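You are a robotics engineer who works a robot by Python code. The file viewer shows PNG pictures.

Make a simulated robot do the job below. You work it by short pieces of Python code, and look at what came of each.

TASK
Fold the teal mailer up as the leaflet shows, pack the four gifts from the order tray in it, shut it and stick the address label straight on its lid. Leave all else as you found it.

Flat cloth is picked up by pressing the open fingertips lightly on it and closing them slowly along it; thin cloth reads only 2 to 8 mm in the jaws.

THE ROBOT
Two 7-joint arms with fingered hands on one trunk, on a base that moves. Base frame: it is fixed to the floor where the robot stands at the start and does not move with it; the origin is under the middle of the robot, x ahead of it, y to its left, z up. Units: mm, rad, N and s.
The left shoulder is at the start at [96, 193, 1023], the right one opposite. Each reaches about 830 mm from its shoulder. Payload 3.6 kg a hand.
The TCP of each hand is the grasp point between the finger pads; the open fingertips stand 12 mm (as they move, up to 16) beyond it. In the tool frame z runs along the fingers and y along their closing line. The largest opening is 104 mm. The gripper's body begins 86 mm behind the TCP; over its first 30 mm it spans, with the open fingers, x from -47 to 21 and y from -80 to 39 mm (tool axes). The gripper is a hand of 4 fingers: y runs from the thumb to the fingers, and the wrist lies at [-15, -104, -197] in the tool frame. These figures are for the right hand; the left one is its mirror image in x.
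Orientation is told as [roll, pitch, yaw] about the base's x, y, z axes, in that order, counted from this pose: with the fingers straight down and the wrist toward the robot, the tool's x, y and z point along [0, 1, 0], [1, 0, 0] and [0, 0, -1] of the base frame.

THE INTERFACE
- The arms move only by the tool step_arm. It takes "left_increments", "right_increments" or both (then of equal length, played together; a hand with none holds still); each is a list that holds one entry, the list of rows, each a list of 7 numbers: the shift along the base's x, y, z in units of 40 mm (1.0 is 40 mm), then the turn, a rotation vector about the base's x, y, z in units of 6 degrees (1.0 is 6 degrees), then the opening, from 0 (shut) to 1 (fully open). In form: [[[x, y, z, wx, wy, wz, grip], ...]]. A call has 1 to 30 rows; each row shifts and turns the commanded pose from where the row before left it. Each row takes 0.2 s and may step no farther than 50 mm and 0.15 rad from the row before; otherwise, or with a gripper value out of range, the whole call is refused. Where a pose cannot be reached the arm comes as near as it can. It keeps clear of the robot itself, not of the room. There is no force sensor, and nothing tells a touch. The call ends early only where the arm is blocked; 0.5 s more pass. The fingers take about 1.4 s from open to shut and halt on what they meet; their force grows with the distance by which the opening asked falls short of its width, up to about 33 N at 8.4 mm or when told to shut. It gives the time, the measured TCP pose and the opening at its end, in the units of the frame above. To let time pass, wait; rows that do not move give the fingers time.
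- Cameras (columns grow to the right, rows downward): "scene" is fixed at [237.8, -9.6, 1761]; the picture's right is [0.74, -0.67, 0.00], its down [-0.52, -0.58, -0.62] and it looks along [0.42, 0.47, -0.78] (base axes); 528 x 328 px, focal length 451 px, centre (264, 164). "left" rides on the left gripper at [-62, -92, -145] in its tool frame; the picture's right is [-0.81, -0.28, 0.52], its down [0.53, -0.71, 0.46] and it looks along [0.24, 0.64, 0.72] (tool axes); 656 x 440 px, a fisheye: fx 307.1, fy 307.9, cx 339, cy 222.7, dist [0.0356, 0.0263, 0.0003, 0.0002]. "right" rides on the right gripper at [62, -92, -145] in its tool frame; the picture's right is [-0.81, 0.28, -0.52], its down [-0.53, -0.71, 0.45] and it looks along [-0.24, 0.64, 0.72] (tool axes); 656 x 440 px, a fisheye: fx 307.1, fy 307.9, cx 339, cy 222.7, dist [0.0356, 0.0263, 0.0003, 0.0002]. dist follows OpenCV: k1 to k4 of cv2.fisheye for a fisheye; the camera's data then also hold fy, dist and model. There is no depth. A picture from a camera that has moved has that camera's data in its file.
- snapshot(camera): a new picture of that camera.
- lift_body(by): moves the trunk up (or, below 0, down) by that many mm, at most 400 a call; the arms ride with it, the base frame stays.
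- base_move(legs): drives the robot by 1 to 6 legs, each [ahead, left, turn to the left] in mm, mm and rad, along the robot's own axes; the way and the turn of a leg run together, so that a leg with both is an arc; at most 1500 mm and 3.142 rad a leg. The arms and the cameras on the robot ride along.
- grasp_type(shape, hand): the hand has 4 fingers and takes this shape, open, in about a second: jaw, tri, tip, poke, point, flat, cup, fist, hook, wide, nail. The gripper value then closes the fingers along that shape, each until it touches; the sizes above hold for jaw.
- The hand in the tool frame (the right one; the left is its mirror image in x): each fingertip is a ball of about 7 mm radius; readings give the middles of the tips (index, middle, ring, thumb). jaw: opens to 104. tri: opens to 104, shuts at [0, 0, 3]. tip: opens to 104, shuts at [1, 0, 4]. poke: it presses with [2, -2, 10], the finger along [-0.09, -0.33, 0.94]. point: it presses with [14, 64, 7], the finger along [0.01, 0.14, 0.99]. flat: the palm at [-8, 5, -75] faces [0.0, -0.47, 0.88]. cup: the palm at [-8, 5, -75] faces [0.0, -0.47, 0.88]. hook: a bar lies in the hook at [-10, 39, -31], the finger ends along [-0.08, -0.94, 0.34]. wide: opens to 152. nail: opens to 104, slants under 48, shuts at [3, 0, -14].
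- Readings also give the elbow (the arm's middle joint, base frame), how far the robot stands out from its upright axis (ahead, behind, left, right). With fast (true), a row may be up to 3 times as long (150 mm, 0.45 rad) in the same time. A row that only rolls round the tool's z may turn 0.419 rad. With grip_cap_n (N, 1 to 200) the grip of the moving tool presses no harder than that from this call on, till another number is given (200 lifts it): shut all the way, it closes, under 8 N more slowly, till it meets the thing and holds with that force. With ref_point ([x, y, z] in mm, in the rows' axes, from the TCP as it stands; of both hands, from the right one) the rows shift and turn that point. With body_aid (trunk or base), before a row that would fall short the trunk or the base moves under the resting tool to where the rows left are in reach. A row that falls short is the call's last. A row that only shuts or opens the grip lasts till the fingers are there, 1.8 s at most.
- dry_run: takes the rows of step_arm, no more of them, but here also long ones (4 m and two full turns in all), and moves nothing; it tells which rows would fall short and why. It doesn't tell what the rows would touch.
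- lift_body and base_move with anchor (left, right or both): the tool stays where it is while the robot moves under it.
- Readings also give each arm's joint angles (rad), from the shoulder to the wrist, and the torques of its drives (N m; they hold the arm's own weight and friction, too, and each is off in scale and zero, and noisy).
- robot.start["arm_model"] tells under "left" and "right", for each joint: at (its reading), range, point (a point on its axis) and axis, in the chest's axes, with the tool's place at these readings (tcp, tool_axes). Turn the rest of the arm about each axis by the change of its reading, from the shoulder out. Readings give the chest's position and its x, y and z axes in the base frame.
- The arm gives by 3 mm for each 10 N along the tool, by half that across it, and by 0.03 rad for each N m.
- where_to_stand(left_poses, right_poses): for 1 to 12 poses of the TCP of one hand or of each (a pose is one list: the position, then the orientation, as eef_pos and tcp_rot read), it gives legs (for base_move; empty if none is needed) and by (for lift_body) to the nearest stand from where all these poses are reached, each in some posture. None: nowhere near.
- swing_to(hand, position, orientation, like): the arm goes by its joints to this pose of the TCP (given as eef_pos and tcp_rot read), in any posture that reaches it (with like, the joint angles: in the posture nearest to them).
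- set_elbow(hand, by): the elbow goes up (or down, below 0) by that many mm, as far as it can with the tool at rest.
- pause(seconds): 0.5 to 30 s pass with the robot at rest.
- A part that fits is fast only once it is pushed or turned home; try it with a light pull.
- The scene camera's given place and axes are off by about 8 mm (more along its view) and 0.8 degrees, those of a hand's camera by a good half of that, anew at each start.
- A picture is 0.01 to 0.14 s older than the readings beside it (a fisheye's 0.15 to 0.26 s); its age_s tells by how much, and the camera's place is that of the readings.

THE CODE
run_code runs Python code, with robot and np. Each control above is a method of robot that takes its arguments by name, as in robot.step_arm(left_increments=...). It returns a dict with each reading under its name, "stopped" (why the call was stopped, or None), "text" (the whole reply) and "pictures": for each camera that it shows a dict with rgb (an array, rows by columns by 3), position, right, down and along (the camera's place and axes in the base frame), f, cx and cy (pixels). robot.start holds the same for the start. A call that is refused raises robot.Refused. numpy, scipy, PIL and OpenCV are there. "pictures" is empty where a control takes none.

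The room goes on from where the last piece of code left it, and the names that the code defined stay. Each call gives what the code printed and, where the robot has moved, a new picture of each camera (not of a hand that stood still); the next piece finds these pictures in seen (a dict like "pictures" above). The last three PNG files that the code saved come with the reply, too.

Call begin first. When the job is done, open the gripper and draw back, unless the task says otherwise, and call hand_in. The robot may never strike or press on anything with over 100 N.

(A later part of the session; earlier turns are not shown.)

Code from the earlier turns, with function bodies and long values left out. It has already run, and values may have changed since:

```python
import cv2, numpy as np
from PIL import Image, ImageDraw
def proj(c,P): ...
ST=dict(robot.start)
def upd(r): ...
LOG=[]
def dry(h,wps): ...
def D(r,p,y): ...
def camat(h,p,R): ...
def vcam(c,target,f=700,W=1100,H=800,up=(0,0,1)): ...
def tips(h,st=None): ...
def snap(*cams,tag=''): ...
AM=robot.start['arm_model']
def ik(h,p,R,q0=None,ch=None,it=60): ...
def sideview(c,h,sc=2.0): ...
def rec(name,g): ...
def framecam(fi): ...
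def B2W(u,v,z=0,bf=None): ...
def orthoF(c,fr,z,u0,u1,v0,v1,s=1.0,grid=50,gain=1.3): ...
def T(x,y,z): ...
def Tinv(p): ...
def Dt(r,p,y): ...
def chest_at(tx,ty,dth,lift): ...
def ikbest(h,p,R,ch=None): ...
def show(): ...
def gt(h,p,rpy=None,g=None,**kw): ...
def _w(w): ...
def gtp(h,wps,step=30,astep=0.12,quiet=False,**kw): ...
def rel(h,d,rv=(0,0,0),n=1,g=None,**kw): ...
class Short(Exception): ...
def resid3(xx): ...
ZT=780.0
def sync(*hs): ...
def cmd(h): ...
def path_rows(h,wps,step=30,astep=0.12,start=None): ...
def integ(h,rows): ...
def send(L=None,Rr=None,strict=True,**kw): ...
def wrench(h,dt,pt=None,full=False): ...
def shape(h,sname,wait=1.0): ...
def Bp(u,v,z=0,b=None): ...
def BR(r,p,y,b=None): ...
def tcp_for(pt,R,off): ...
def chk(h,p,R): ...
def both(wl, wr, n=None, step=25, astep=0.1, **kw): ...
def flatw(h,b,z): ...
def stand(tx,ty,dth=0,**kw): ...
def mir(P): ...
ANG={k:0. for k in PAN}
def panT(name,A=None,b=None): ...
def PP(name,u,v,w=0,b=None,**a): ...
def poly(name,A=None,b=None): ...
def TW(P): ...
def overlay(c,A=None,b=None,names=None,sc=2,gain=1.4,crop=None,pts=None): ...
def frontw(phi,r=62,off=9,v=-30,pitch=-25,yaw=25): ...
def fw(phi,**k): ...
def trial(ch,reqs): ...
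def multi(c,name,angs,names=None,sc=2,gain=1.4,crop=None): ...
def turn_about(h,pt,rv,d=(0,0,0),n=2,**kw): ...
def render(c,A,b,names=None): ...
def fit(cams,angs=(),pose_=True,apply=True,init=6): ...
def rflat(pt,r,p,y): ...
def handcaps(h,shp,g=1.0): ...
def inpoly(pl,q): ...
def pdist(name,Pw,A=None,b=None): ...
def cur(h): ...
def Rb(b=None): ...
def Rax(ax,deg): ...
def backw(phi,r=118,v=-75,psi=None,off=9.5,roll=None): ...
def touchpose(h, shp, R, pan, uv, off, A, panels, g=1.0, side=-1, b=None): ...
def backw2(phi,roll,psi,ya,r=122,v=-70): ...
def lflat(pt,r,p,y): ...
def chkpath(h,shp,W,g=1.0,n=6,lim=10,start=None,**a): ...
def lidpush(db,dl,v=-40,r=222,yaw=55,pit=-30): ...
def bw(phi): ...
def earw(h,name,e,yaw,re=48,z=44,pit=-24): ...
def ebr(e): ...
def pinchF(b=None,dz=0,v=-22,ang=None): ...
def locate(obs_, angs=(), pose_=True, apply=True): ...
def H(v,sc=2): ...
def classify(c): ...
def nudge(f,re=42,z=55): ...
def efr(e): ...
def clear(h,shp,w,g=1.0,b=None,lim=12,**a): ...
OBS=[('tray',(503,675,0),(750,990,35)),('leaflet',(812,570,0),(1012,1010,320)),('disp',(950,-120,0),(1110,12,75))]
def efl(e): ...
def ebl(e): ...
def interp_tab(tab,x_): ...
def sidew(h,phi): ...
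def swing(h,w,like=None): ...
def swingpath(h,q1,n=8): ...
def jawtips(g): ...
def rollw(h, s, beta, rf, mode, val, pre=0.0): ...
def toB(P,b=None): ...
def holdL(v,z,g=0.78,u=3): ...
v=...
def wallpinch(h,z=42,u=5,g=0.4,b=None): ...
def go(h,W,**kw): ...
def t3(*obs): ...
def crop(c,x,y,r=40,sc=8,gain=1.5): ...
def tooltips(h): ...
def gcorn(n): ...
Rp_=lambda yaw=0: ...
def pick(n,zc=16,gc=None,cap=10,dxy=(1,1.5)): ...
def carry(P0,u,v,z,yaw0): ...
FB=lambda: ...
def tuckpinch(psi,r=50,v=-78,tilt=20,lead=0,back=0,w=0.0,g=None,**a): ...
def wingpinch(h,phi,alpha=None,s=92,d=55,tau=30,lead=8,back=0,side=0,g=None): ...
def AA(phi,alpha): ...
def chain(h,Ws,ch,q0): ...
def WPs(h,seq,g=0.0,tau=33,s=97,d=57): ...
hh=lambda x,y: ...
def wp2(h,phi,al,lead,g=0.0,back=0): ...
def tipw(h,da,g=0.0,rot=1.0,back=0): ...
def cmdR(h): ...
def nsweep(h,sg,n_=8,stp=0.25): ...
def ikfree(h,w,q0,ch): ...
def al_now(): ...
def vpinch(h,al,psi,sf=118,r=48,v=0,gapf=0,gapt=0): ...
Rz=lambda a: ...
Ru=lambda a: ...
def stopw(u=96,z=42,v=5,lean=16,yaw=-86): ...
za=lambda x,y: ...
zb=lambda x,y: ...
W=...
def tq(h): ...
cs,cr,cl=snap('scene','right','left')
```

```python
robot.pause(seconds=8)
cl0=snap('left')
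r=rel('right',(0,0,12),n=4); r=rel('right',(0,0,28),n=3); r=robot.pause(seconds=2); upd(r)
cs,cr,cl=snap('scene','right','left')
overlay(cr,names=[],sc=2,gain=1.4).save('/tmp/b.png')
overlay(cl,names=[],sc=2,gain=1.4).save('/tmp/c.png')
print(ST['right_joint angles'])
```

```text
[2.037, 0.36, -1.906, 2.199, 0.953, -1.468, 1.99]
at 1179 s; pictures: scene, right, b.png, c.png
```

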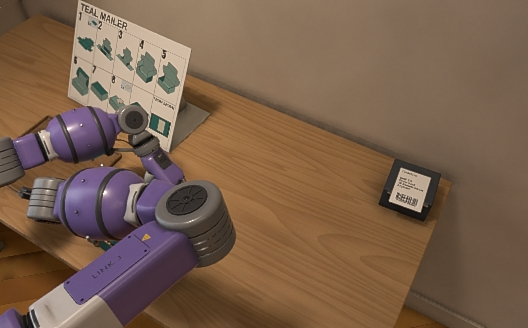

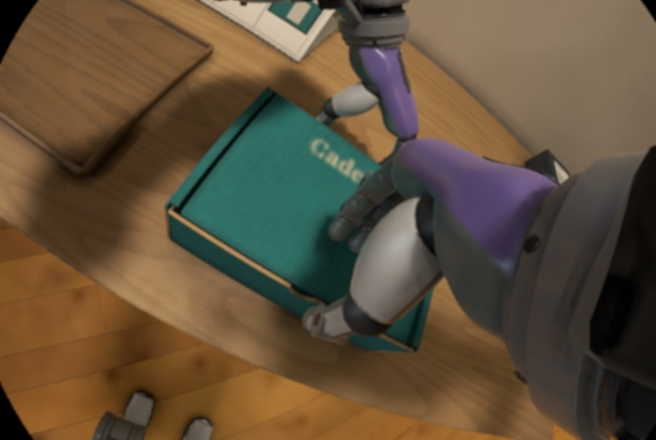

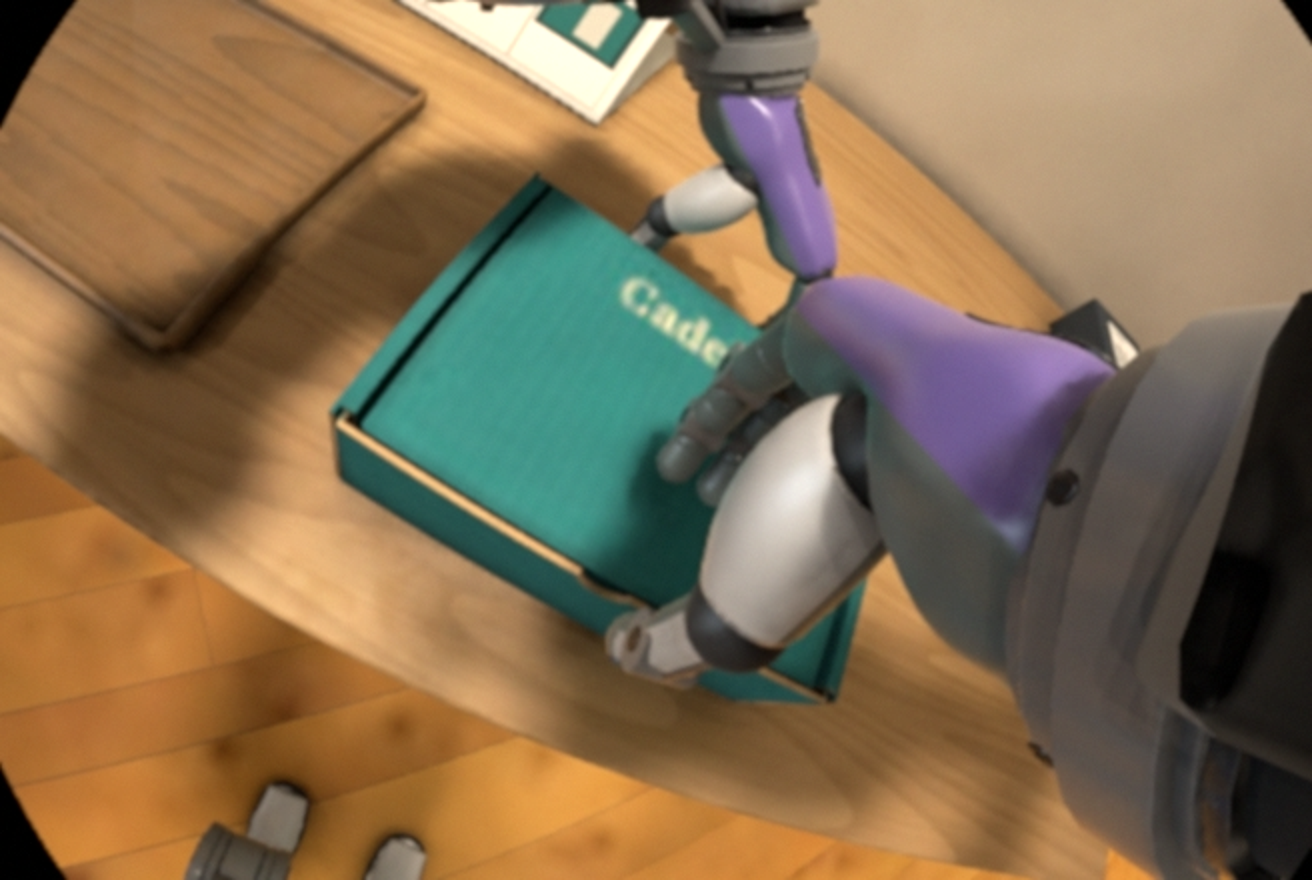

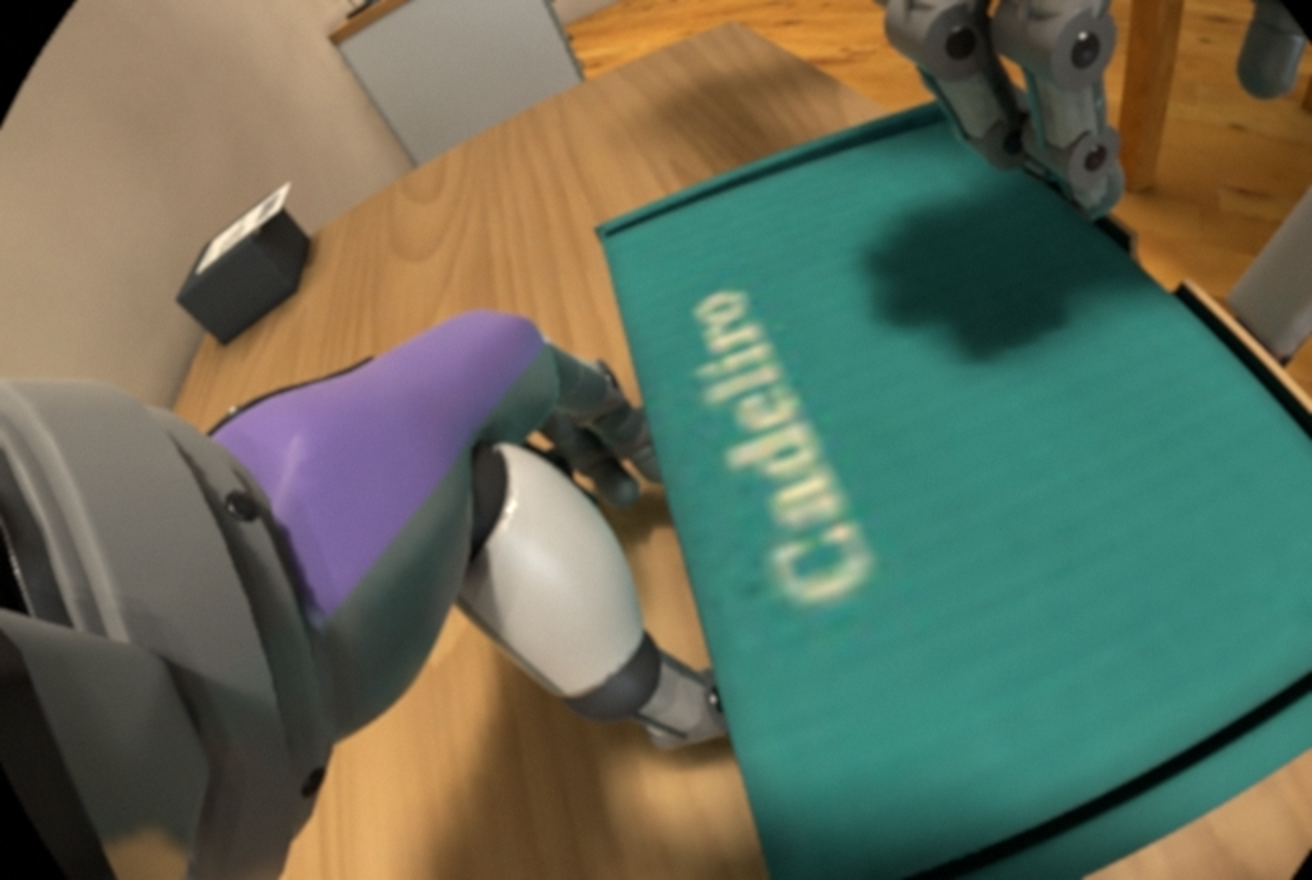

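```python
ANG['lid']=94; ANG['tuck']=89
r=go('left',[stopw(102,42,8,13), stopw(108,50,60,9), stopw(108,120,170,4), (Bp(70,260,190),BR(0,-10,-70),0.7)],step=15,astep=5)
r=go('right',[(np.array([470,400,200]),D(0,0,10),0.6),(np.array([470,260,230]),D(0,-10,15),0.6)],step=25,astep=6)
print(ST['right_joint angles'],ST['left_joint angles'])
robot.pause(seconds=0.5)
cs,cr,cl=snap('scene','right','left')
overlay(cs,names=['lid','front','sR','pR'],sc=3,gain=1.2).save('/tmp/a.png')
overlay(cr,names=[],sc=2,gain=1.4).save('/tmp/b.png')
overlay(cl,names=[],sc=2,gain=1.4).save('/tmp/c.png')
```

```text
left at [647.6 704.5 189.8] err [ 1.3 -0.7 -0.2] aerr 0.5 w 70.8
Traceback (most recent call last):
  File "code215", line 3, in <module>
    r=go('right',[(np.array([470,400,200]),D(0,0,10),0.6),(np.array([470,260,230]),D(0,-10,15),0.6)],step=25,astep=6)
  File "code143", line 3, in go
    if 'every row' not in t: raise RuntimeError(t[:500])
                             ^^^^^^^^^^^^^^^^^^^^^^^^^^^
RuntimeError: right hand would fall short: row 1, 2 (row 1: joint 4 at its end (1 is at the shoulder); short by 7.0 mm and 0.017 rad; the last pose is in reach with the trunk moved by -250.0 mm; with body_aid the robot looks for a place from which the rows are in reach)
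right fingertips at the last pose, as now bent (base frame): [[405.0, 402.0, 1010.0], [414.0, 388.0, 1011.0], [421.0, 374.0, 1014.0], [353.0, 364.0, 1000.0]]
at 1184 s; pictures: scene, left
```

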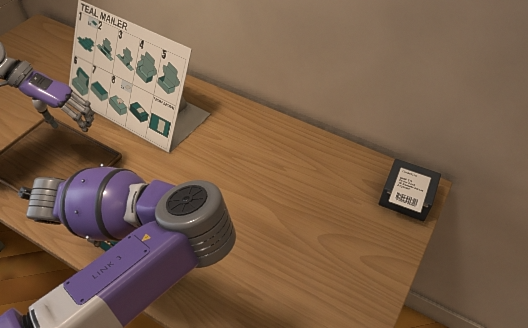

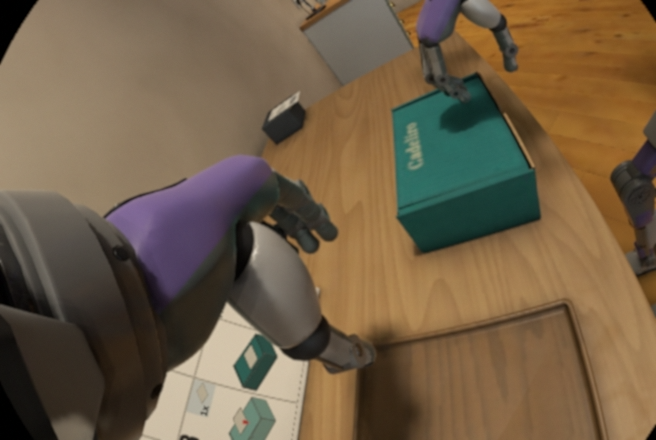

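```python
print(cmd('right'),ST['right_joint angles'],ST['left_joint angles'],ST['trunk travel left (down, up)'])
W=[(np.array([540,430,200]),D(0,0,5),0.6),(np.array([620,260,230]),D(0,-10,10),0.6)]
print(dry('right',[_w(w) for w in W])[:300])
```

```text
(array([491.6, 452. , 135.5]), array([ 0. ,  9.4, -2.6])) [2.04, 0.36, -1.904, 2.201, 0.955, -1.468, 1.99] [1.29, 0.929, -0.639, 1.398, 1.808, -1.365, -1.042] [-439.0, 97.0]
every row is in reach
right fingertips at the last pose, as now bent (base frame): [[551.0, 442.0, 1010.0], [559.0, 427.0, 1011.0], [565.0, 412.0, 1014.0], [496.0, 408.0, 1000.0]]
at 1184 s; pictures: scene
```

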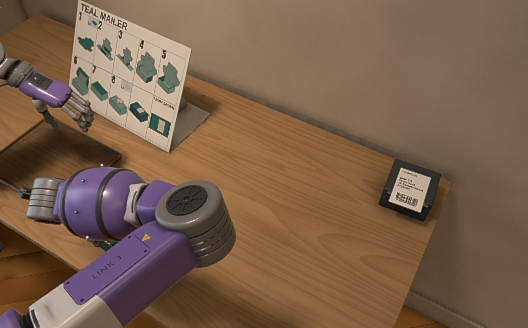

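```python
r=go('right',W,step=25,astep=6)
print(ST['right_joint angles'])
tgt=(np.array([620,200,260]),D(0,-25,0),0.6)
for seed in ([1.3,0.8,-1,2.1,0.8,-1.4,1],[0.8,0.5,-0.3,1.8,0.3,-1.0,0.5]):
    q,e,a=ik('right',*_w(tgt)[:2],seed); print(np.round(q,2),e,a); swingpath('right',q)
print(AM['right']['range'])
```

```text
right at [619.5 259.4 226.6] err [-0.5 -0.6 -3.4] aerr 0.4 w 60.7
[2.299, 1.105, -1.998, 2.215, 0.801, -0.951, 1.237]
[ 1.2  1.3 -0.8  2.4  0.5 -1.1  1.1] 0.09217802368489998 0.01625283142376131
    [722. 264. 265.] [329. -15. 464.]
    [720. 273. 270.] [327. -18. 442.]
    [718. 275. 277.] [322. -21. 422.]
    [718. 268. 285.] [314. -25. 405.]
    [717. 255. 293.] [303. -28. 390.]
    [715. 237. 302.] [291. -32. 377.]
    [712. 214. 312.] [277. -36. 368.]
    [708. 188. 323.] [262. -40. 361.]
[ 0.7  0.7 -0.1  2.4  0.4 -1.4  0.6] 0.1660091910103999 0.02974520202104636
    [722. 264. 265.] [329. -15. 464.]
    [719. 319. 282.] [348.  -5. 436.]
    [715. 358. 302.] [360.   5. 401.]
    [713. 377. 324.] [363.  14. 363.]
    [714. 369. 342.] [355.  23. 322.]
    [718. 333. 352.] [336.  31. 281.]
    [719. 272. 346.] [306.  38. 244.]
    [708. 188. 323.] [265.  44. 213.]
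[[-1.15192, 2.96706], [-0.40143, 2.56563], [-2.56563, 2.56563], [0.03491, 2.51327], [-2.86234, 2.86234], [-2.00713, 2.00713], [-3.00197, 3.00197]]
at 1187 s; pictures: scene, right
```

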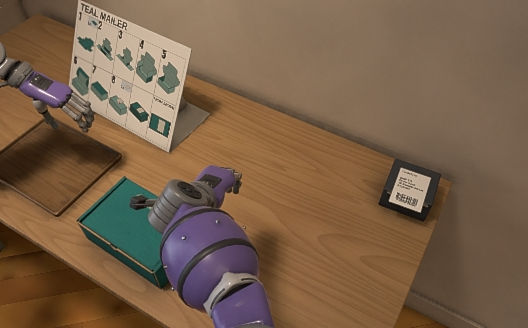

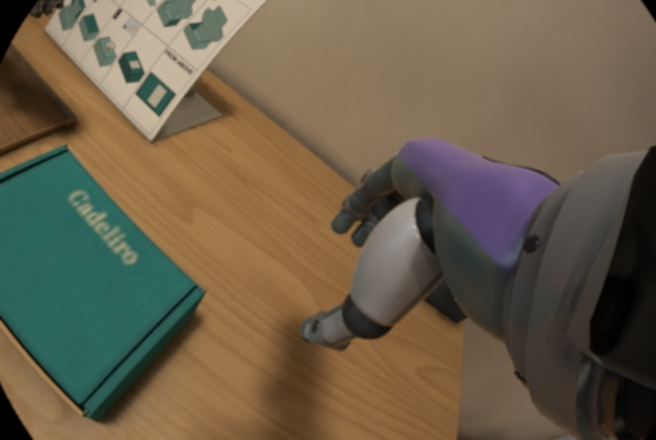

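```python
tgt=(np.array([660,200,260]),D(0,-25,0),0.6)
q,e,a=ik('right',*_w(tgt)[:2],[1.0,0.8,-0.5,2.1,0.6,-1.3,0.8]); print(np.round(q,2),e,a)
swing('right',tgt,like=q)
robot.pause(seconds=0.5)
cs,cr,cl=snap('scene','right','left')
fit([cs],['front'],apply=False)
overlay(cs,names=['lid','front','sR','pR'],sc=5,gain=1.2,crop=(60,160,230,310)).save('/tmp/a.png')
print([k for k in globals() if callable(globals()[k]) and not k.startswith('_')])
print([ (i,l[0]) for i,l in enumerate(LOG) if l[0]])
```

```text
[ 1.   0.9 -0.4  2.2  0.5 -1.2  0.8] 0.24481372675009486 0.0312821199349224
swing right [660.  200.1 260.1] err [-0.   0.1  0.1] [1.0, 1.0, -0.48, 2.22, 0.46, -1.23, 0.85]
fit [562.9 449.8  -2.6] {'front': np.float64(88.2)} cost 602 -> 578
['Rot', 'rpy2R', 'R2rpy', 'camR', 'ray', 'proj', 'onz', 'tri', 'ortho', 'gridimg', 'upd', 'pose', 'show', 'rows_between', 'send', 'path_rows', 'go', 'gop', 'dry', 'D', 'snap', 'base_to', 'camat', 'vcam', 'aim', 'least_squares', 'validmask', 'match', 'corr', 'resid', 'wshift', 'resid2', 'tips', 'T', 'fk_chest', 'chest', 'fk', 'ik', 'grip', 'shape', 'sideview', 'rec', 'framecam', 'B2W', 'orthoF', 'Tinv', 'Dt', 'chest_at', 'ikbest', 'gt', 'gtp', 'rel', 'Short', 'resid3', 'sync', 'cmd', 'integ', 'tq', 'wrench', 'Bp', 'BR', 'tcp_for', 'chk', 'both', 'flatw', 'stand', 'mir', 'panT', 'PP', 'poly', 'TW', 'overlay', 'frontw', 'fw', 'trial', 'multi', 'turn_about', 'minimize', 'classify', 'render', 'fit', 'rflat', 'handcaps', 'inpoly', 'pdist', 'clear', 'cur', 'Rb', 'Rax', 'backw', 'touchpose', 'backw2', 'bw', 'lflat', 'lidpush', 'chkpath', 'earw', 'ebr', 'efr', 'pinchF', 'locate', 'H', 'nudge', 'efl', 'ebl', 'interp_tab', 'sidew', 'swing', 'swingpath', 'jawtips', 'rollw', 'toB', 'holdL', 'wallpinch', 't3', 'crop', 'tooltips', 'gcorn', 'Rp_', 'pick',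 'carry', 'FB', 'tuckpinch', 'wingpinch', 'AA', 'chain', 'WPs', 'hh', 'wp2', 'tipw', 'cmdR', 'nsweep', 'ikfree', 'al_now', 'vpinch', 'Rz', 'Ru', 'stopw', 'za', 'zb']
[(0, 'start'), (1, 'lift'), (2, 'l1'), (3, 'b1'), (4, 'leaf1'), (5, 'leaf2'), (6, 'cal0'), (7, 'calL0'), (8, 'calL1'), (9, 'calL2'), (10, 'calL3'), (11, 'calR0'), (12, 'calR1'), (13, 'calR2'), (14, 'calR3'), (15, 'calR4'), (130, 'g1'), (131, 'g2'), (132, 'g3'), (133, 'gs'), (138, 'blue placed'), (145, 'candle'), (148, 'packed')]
at 1190 s; pictures: scene, right, a.png
```

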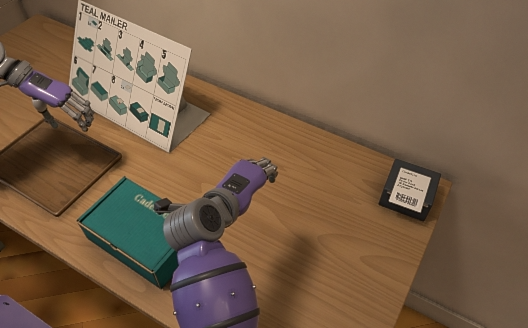

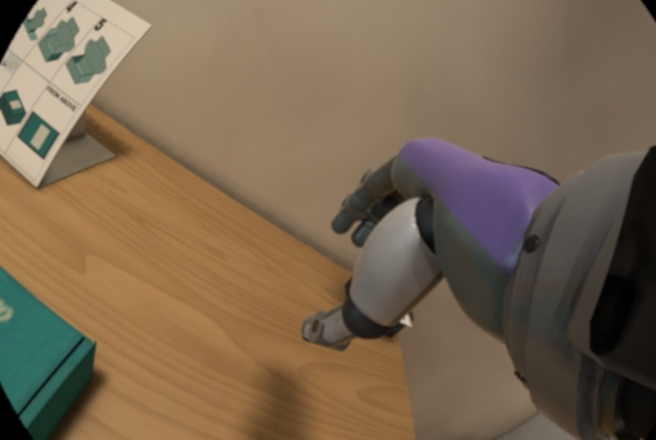

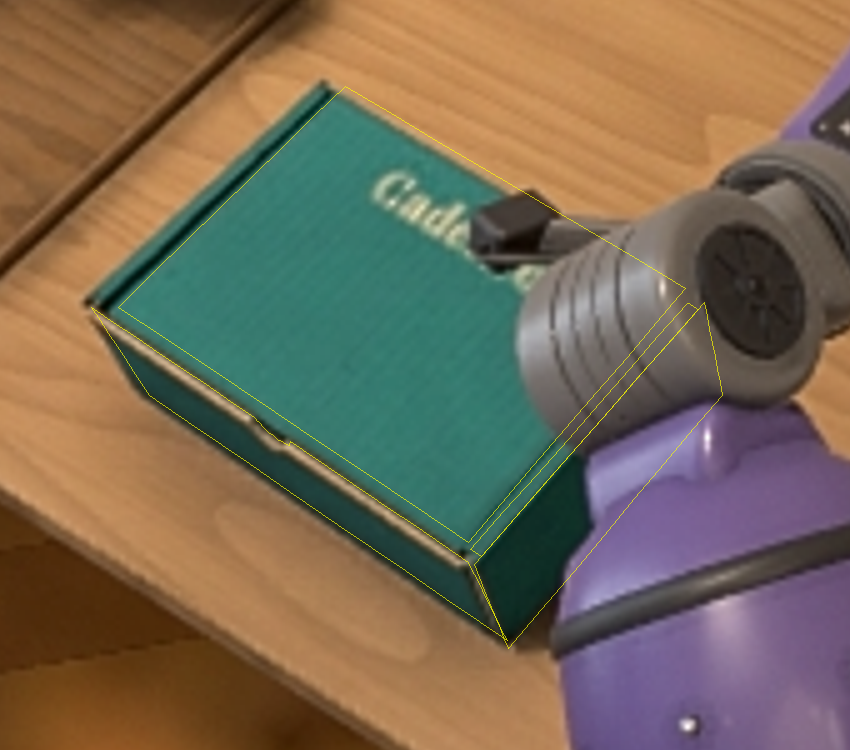

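```python
for i in (4,5):
    print(i,LOG[i][1].keys())
k=0
for i in (4,5):
    for cam,c in LOG[i][1].items():
        if cam!='scene' and k<3:
            Image.fromarray(c['rgb']).resize((1312,880),Image.BICUBIC).save(f'/tmp/l{k}.png'); k+=1
```

```text
4 dict_keys(['left'])
5 dict_keys(['left'])
at 1190 s; pictures: l0.png, l1.png
```

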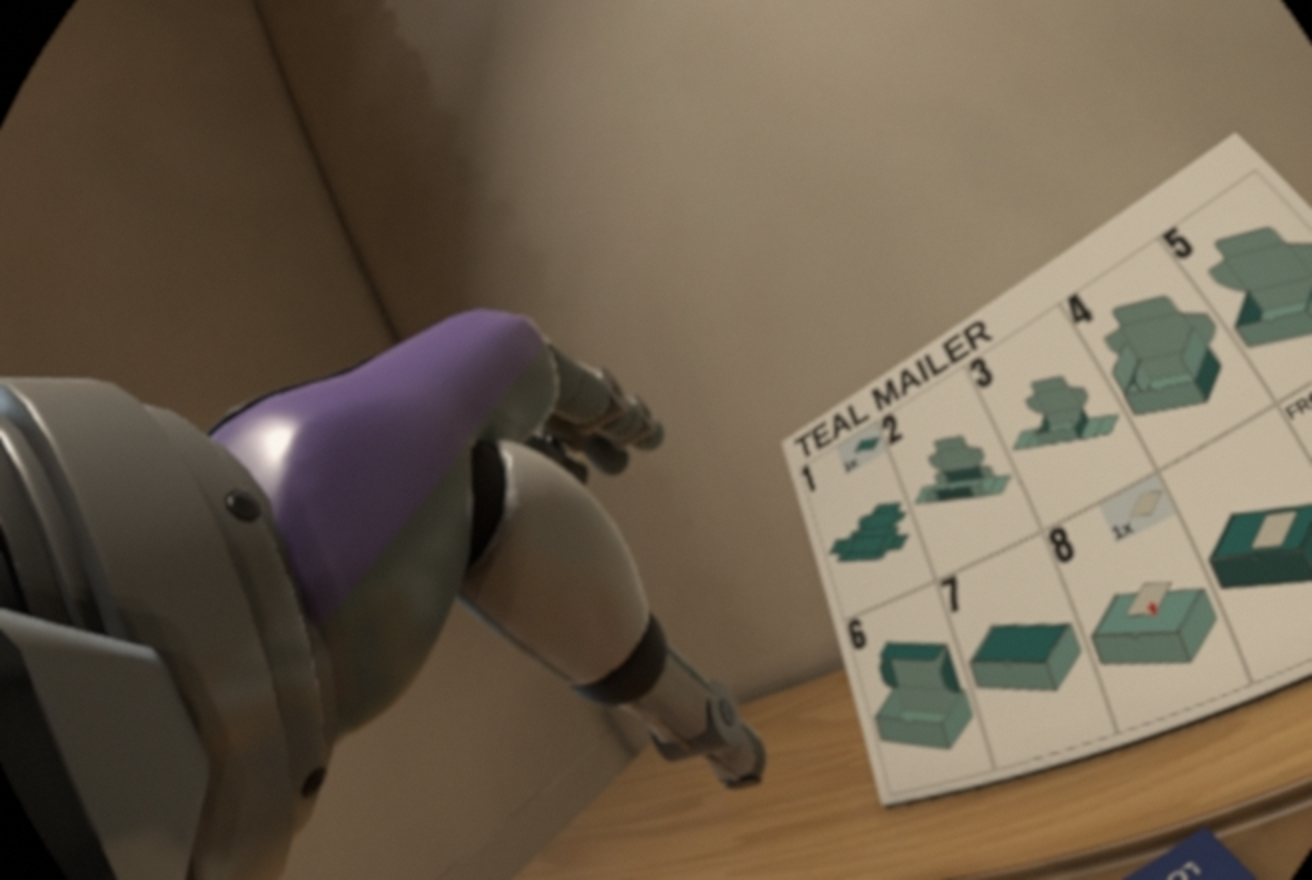

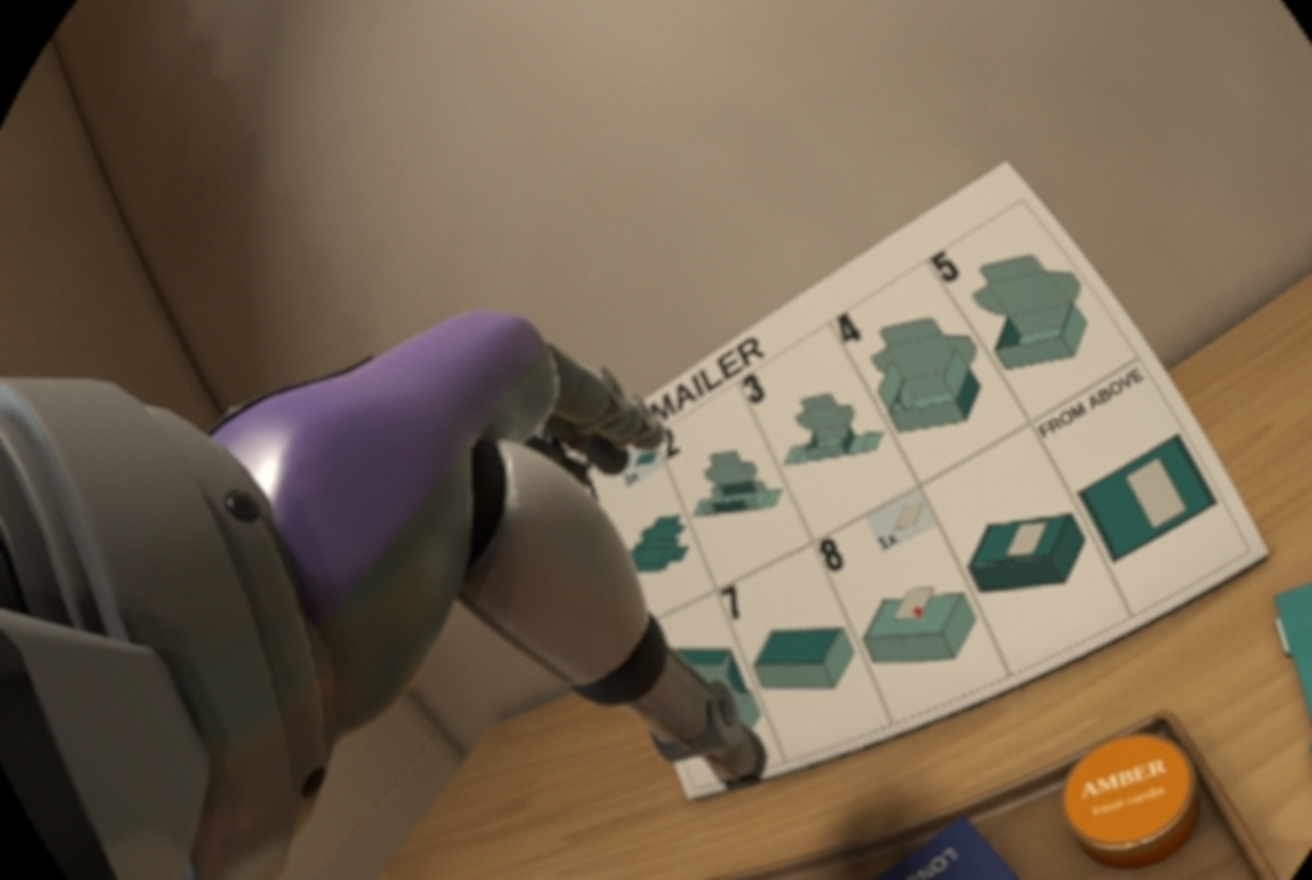

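```python
print(OBS)
w=(np.array([715,715,120.]),D(0,-12,-20),0.3)
print(clear('left','jaw',w,0.3,lim=60), chkpath('left','jaw',[(cmdR('left')[0],cmdR('left')[1],0.3),w],0.3,lim=30))
c=camat('left',*_w(w)[:2]); print(Tinv(c['position']),proj(c,TW(np.array([835,610,80.]))),proj(c,TW(np.array([835,700,80.]))),proj(c,TW(np.array([835,790,80.]))))
print(dry('left',[_w(w)])[:200])
```

```text
[('tray', (503, 675, 0), (750, 990, 35)), ('leaflet', (812, 570, 0), (1012, 1010, 320)), ('disp', (950, -120, 0), (1110, 12, 75))]
{'leaflet': '48 ring'} None
[576.7 696.5 248.9] [379.2 165.7] [317.  227.5] [255.4 289.5]
every row is in reach
left fingertips at the last pose, as now bent (base frame): [[532.0, 876.0, 905.0], [533.0, 893.0, 905.0], [534.0, 909.0, 909.0], [447.0, 888.0, 887.0]]
at 1190 s; pictures: scene
```

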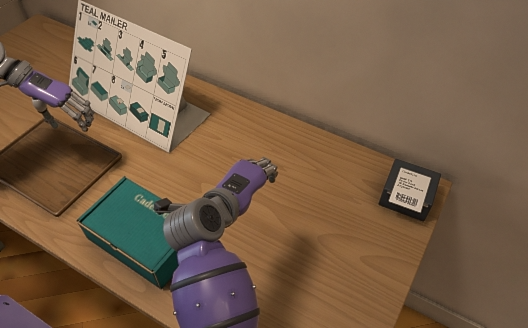

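```python
w=(np.array([730,690,75.]),D(0,0,-15),0.3)
print(clear('left','jaw',w,0.3,lim=60))
c=camat('left',*_w(w)[:2]); print(Tinv(c['position']),proj(c,TW(np.array([835,610,80.]))),proj(c,TW(np.array([835,700,80.]))),proj(c,TW(np.array([835,790,80.]))))
r=go('left',[(np.array([690,700,150.]),D(0,-5,-40),0.3),w],step=20,astep=6)
robot.pause(seconds=0.6)
cl=snap('left',tag='leaf3')
overlay(cl,names=[],sc=2,gain=1.2).save('/tmp/c.png')
v=vcam(cl,TW(np.array([835,660,80.])),f=1100,W=1300,H=900); Image.fromarray(v['rgb']).save('/tmp/b.png')
```

```text
{'tray': '28 index', 'leaflet': '27 ring'}
[622.3 651.9 226.8] [340.8 128.5] [264.9 204.1] [199.5 274.8]
Traceback (most recent call last):
  File "code221", line 4, in <module>
    r=go('left',[(np.array([690,700,150.]),D(0,-5,-40),0.3),w],step=20,astep=6)
  File "code143", line 4, in go
    return gtp(h,W,**kw)
  File "code29", line 9, in gtp
    r=send(rows if h=='left' else None,rows if h=='right' else None,**kw)
  File "code32", line 30, in send
    r=upd(robot.step_arm(**a,**kw)); LAST[0]=r
          ~~~~~~~~~~~~~~^^^^^^^^^^
Refused: row 1 steps farther than a row can; nothing moved
at 1190 s; pictures: scene
```

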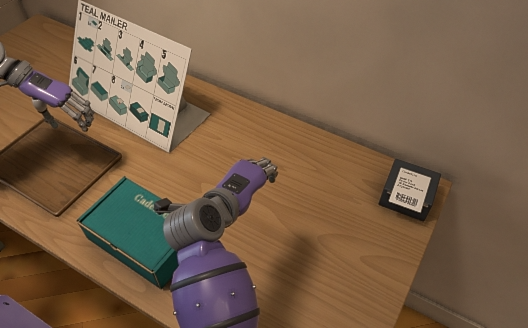

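```python
r=go('left',[(np.array([690,700,150.]),D(0,-5,-40),0.3),w],step=20,astep=0.1)
robot.pause(seconds=0.6)
cl=snap('left',tag='leaf3')
overlay(cl,names=[],sc=2,gain=1.2).save('/tmp/c.png')
v=vcam(cl,TW(np.array([835,660,80.])),f=1100,W=1300,H=900); Image.fromarray(v['rgb']).save('/tmp/b.png')
```

```text
left at [731.2 689.1  74.3] err [ 1.2 -0.9 -0.7] aerr 0.2 w 29.9
at 1194 s; pictures: scene, left, c.png, b.png
```

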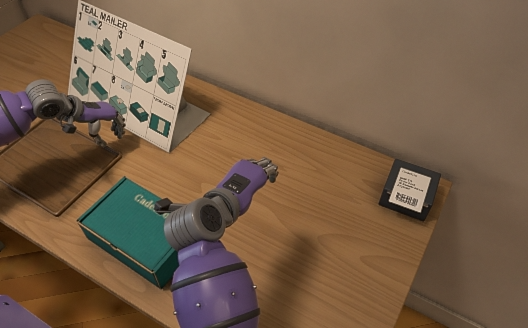

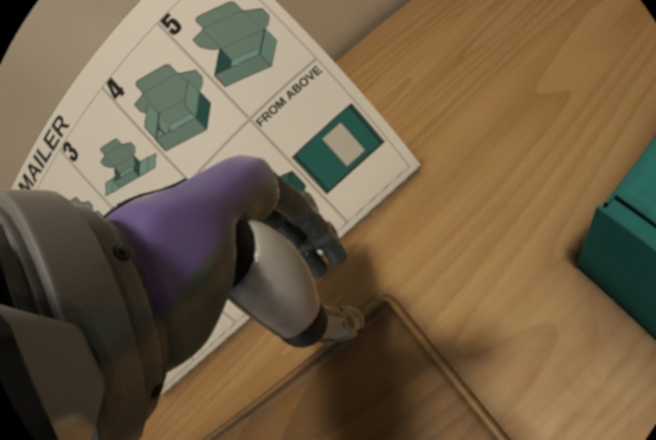

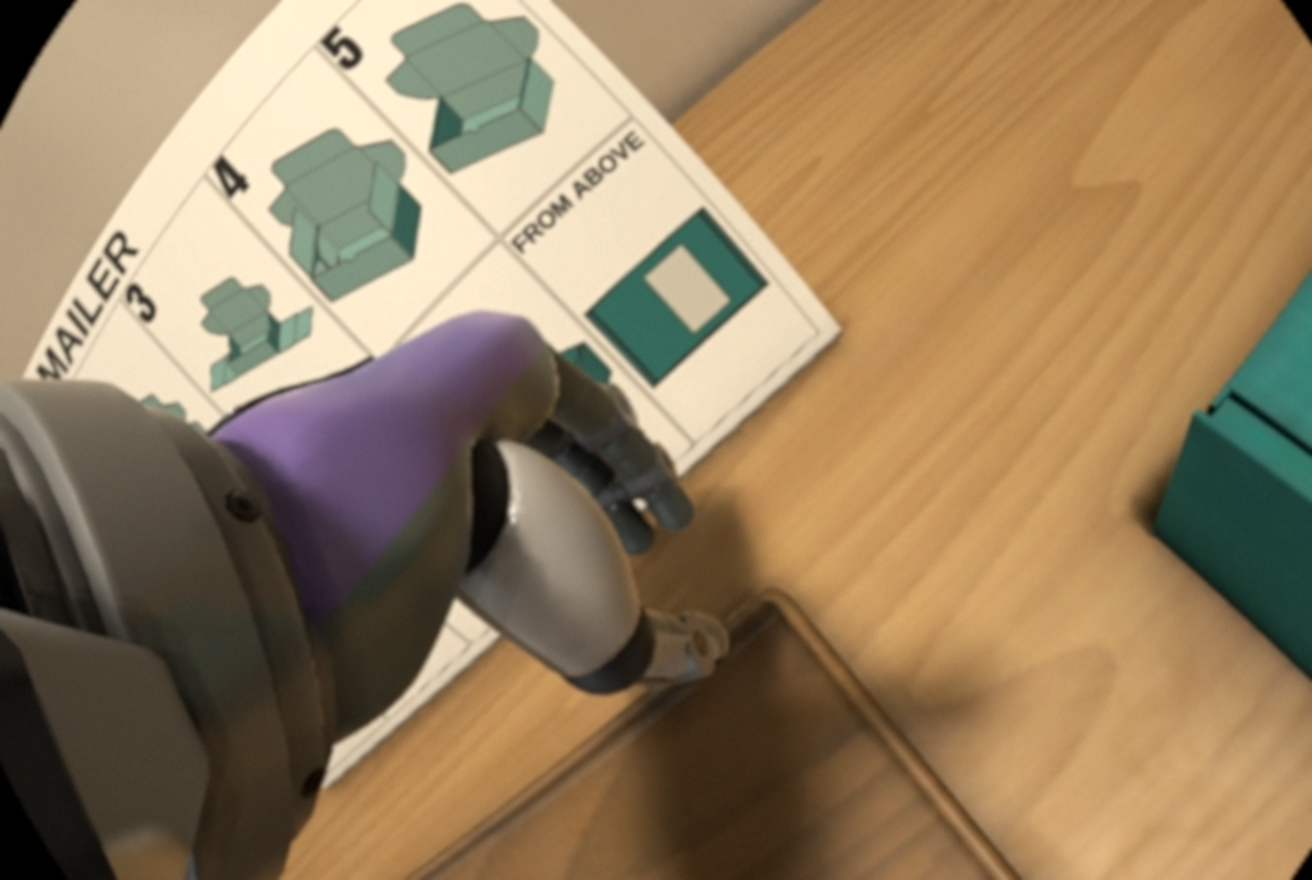

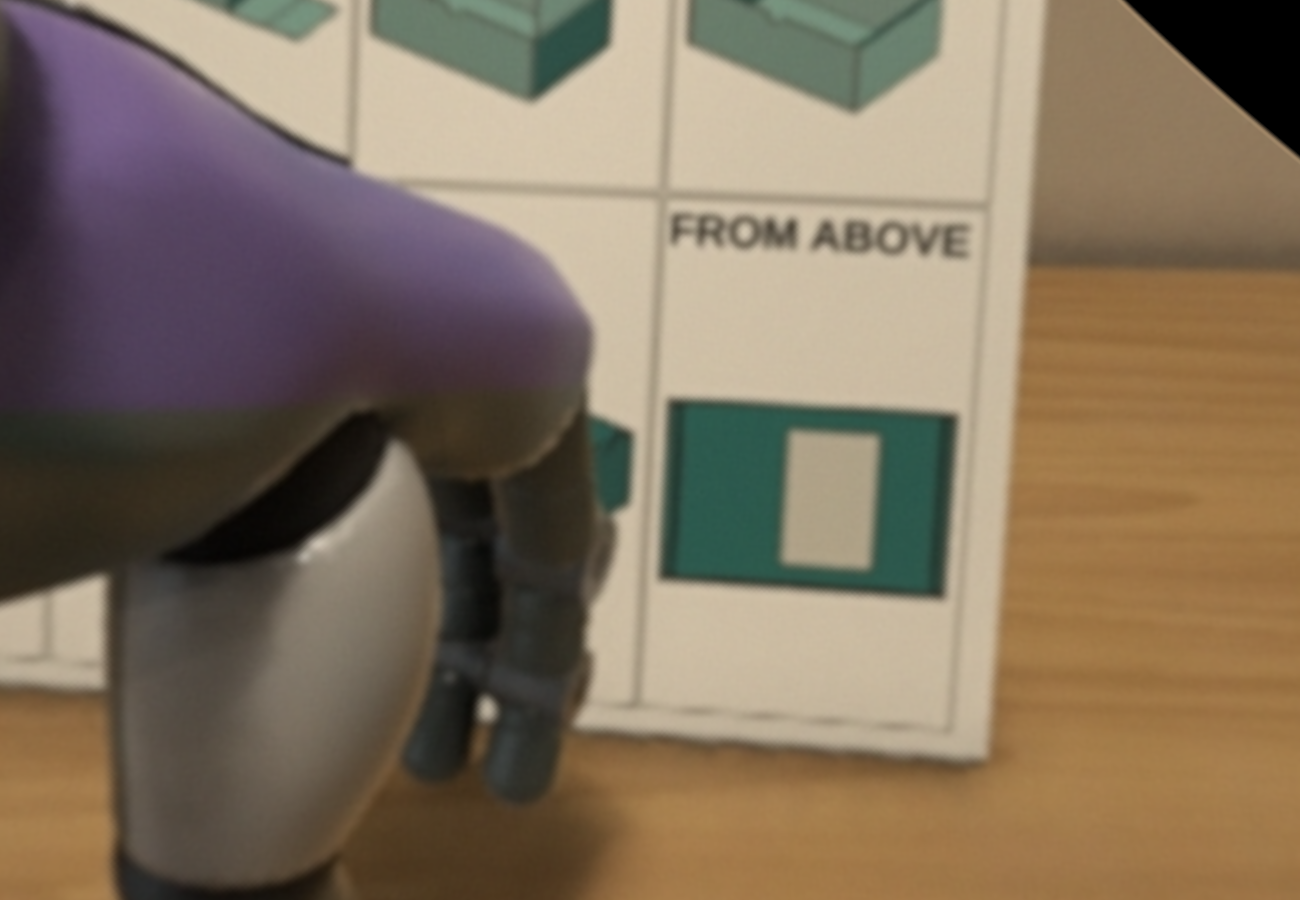

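```python
r=go('left',[(np.array([690,700,150.]),D(0,-5,-20),0.3),(np.array([600,660,260.]),D(0,-20,-10),0.3)],step=25,astep=0.1)
print(ST['left_joint angles'],ST['right_joint angles'],ST['stands out'])
stand(107,170,0)
print(Tinv(np.r_[ST['robot x, y, heading'][:2],ZT]),ST['robot x, y, heading'],cur('left')[0],cur('right')[0])
robot.pause(seconds=0.5)
cs,cr,cl=snap('scene','right','left')
overlay(cs,names=[],sc=3,gain=1.2).save('/tmp/a.png')
```

```text
left at [601.6 659.  260.4] err [ 1.6 -1.   0.4] aerr 0.3 w 29.9
[1.075, 1.204, -0.606, 2.382, 0.665, -1.155, 0.897] [1.002, 0.998, -0.485, 2.213, 0.463, -1.225, 0.848] [604.0, 260.0, 552.0, 526.0]
base [58.1, 189.4, 0.283] [604.0, 260.0, 552.0, 526.0]
[108.3 165.9   0. ] [58.1, 189.4, 0.283] [598.7 383.3 259.8] [662.1 -74.9 258.9]
at 1200 s; pictures: scene, right, left, a.png
```

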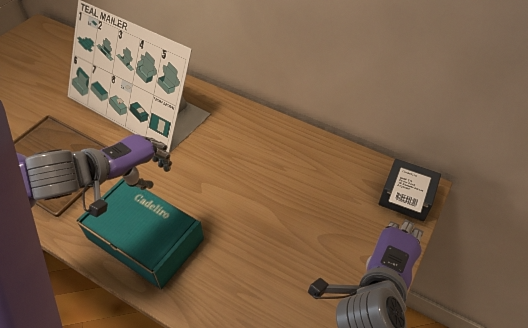

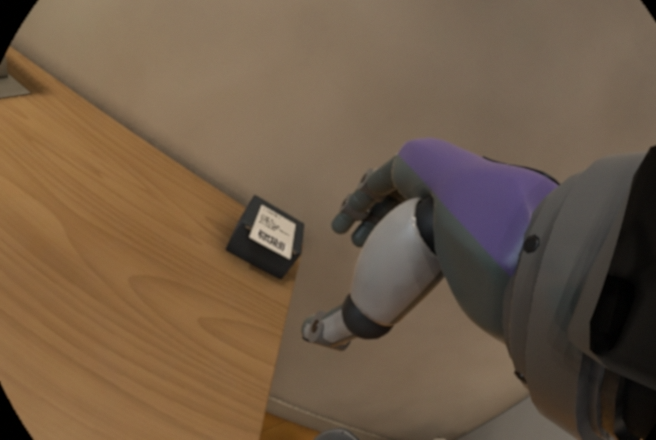

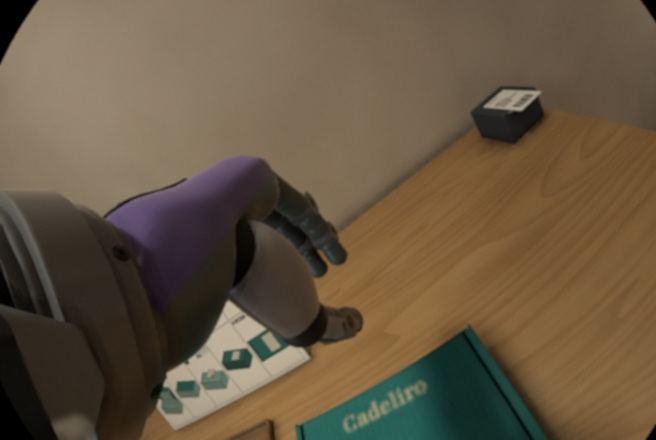

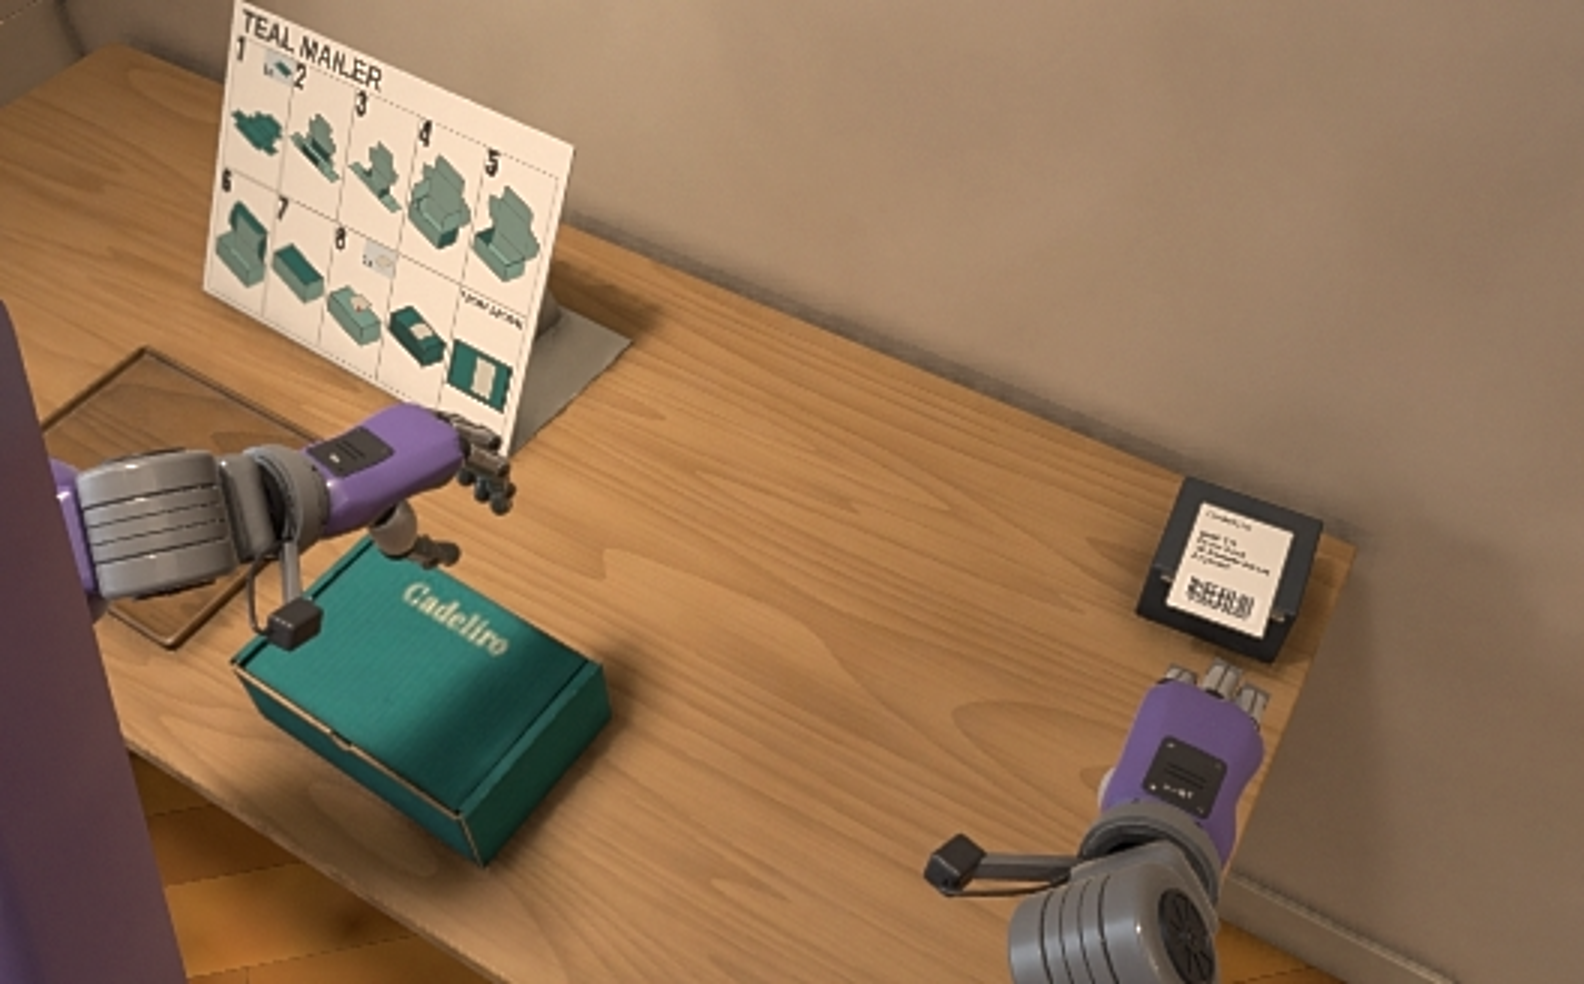

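```python
print(Tinv(np.array(ST['chest position'])))
both([(np.array([700,400,260.]),D(0,-30,-10),0.3)],[(np.array([760,-75,240.]),D(0,-35,0),0.6)])
r=upd(robot.lift_body(by=-170,anchor='both')); print(r['stopped'],Tinv(np.array(ST['chest position'])),cur('left')[0],cur('right')[0])
stand(150,166,0)
print(Tinv(np.array(ST['chest position'])),cur('left')[0],cur('right')[0],ST['left_joint angles'],ST['right_joint angles'])
w=(np.array([880,-90,150.]),D(0,-25,0),0.6)
print(clear('right','jaw',w,0.6,lim=80))
r=go('right',[w],step=25,astep=0.1)
robot.pause(seconds=0.6)
d1=snap('right',tag='d1')
overlay(d1,names=[],sc=2,gain=1.3).save('/tmp/b.png')
```

```text
[149.9 165.6 436.3]
left at [699.6 399.4 259.7] err [-0.4 -0.6 -0.3] w 29.9
right at [758.8 -76.4 240.4] err [-1.2 -1.4  0.4] w 60.8
None [183.3 166.7 270.9] [697.  400.3 261.4] [758.5 -76.7 240.8]
base [92.8, 200.3, 0.281] [697.0, 289.0, 528.0, 490.0]
[225.2 167.3 272.5] [740.1 399.5 258.9] [800.3 -75.5 240. ] [1.7, 1.007, -0.506, 2.101, 0.904, -1.316, 0.625] [1.592, 0.815, -0.461, 1.998, 0.536, -1.33, 0.641]
{}
right at [880.5 -90.3 152. ] err [ 0.5 -0.3  2. ] aerr 0.4 w 60.8
at 1208 s; pictures: scene, right, left, b.png
```

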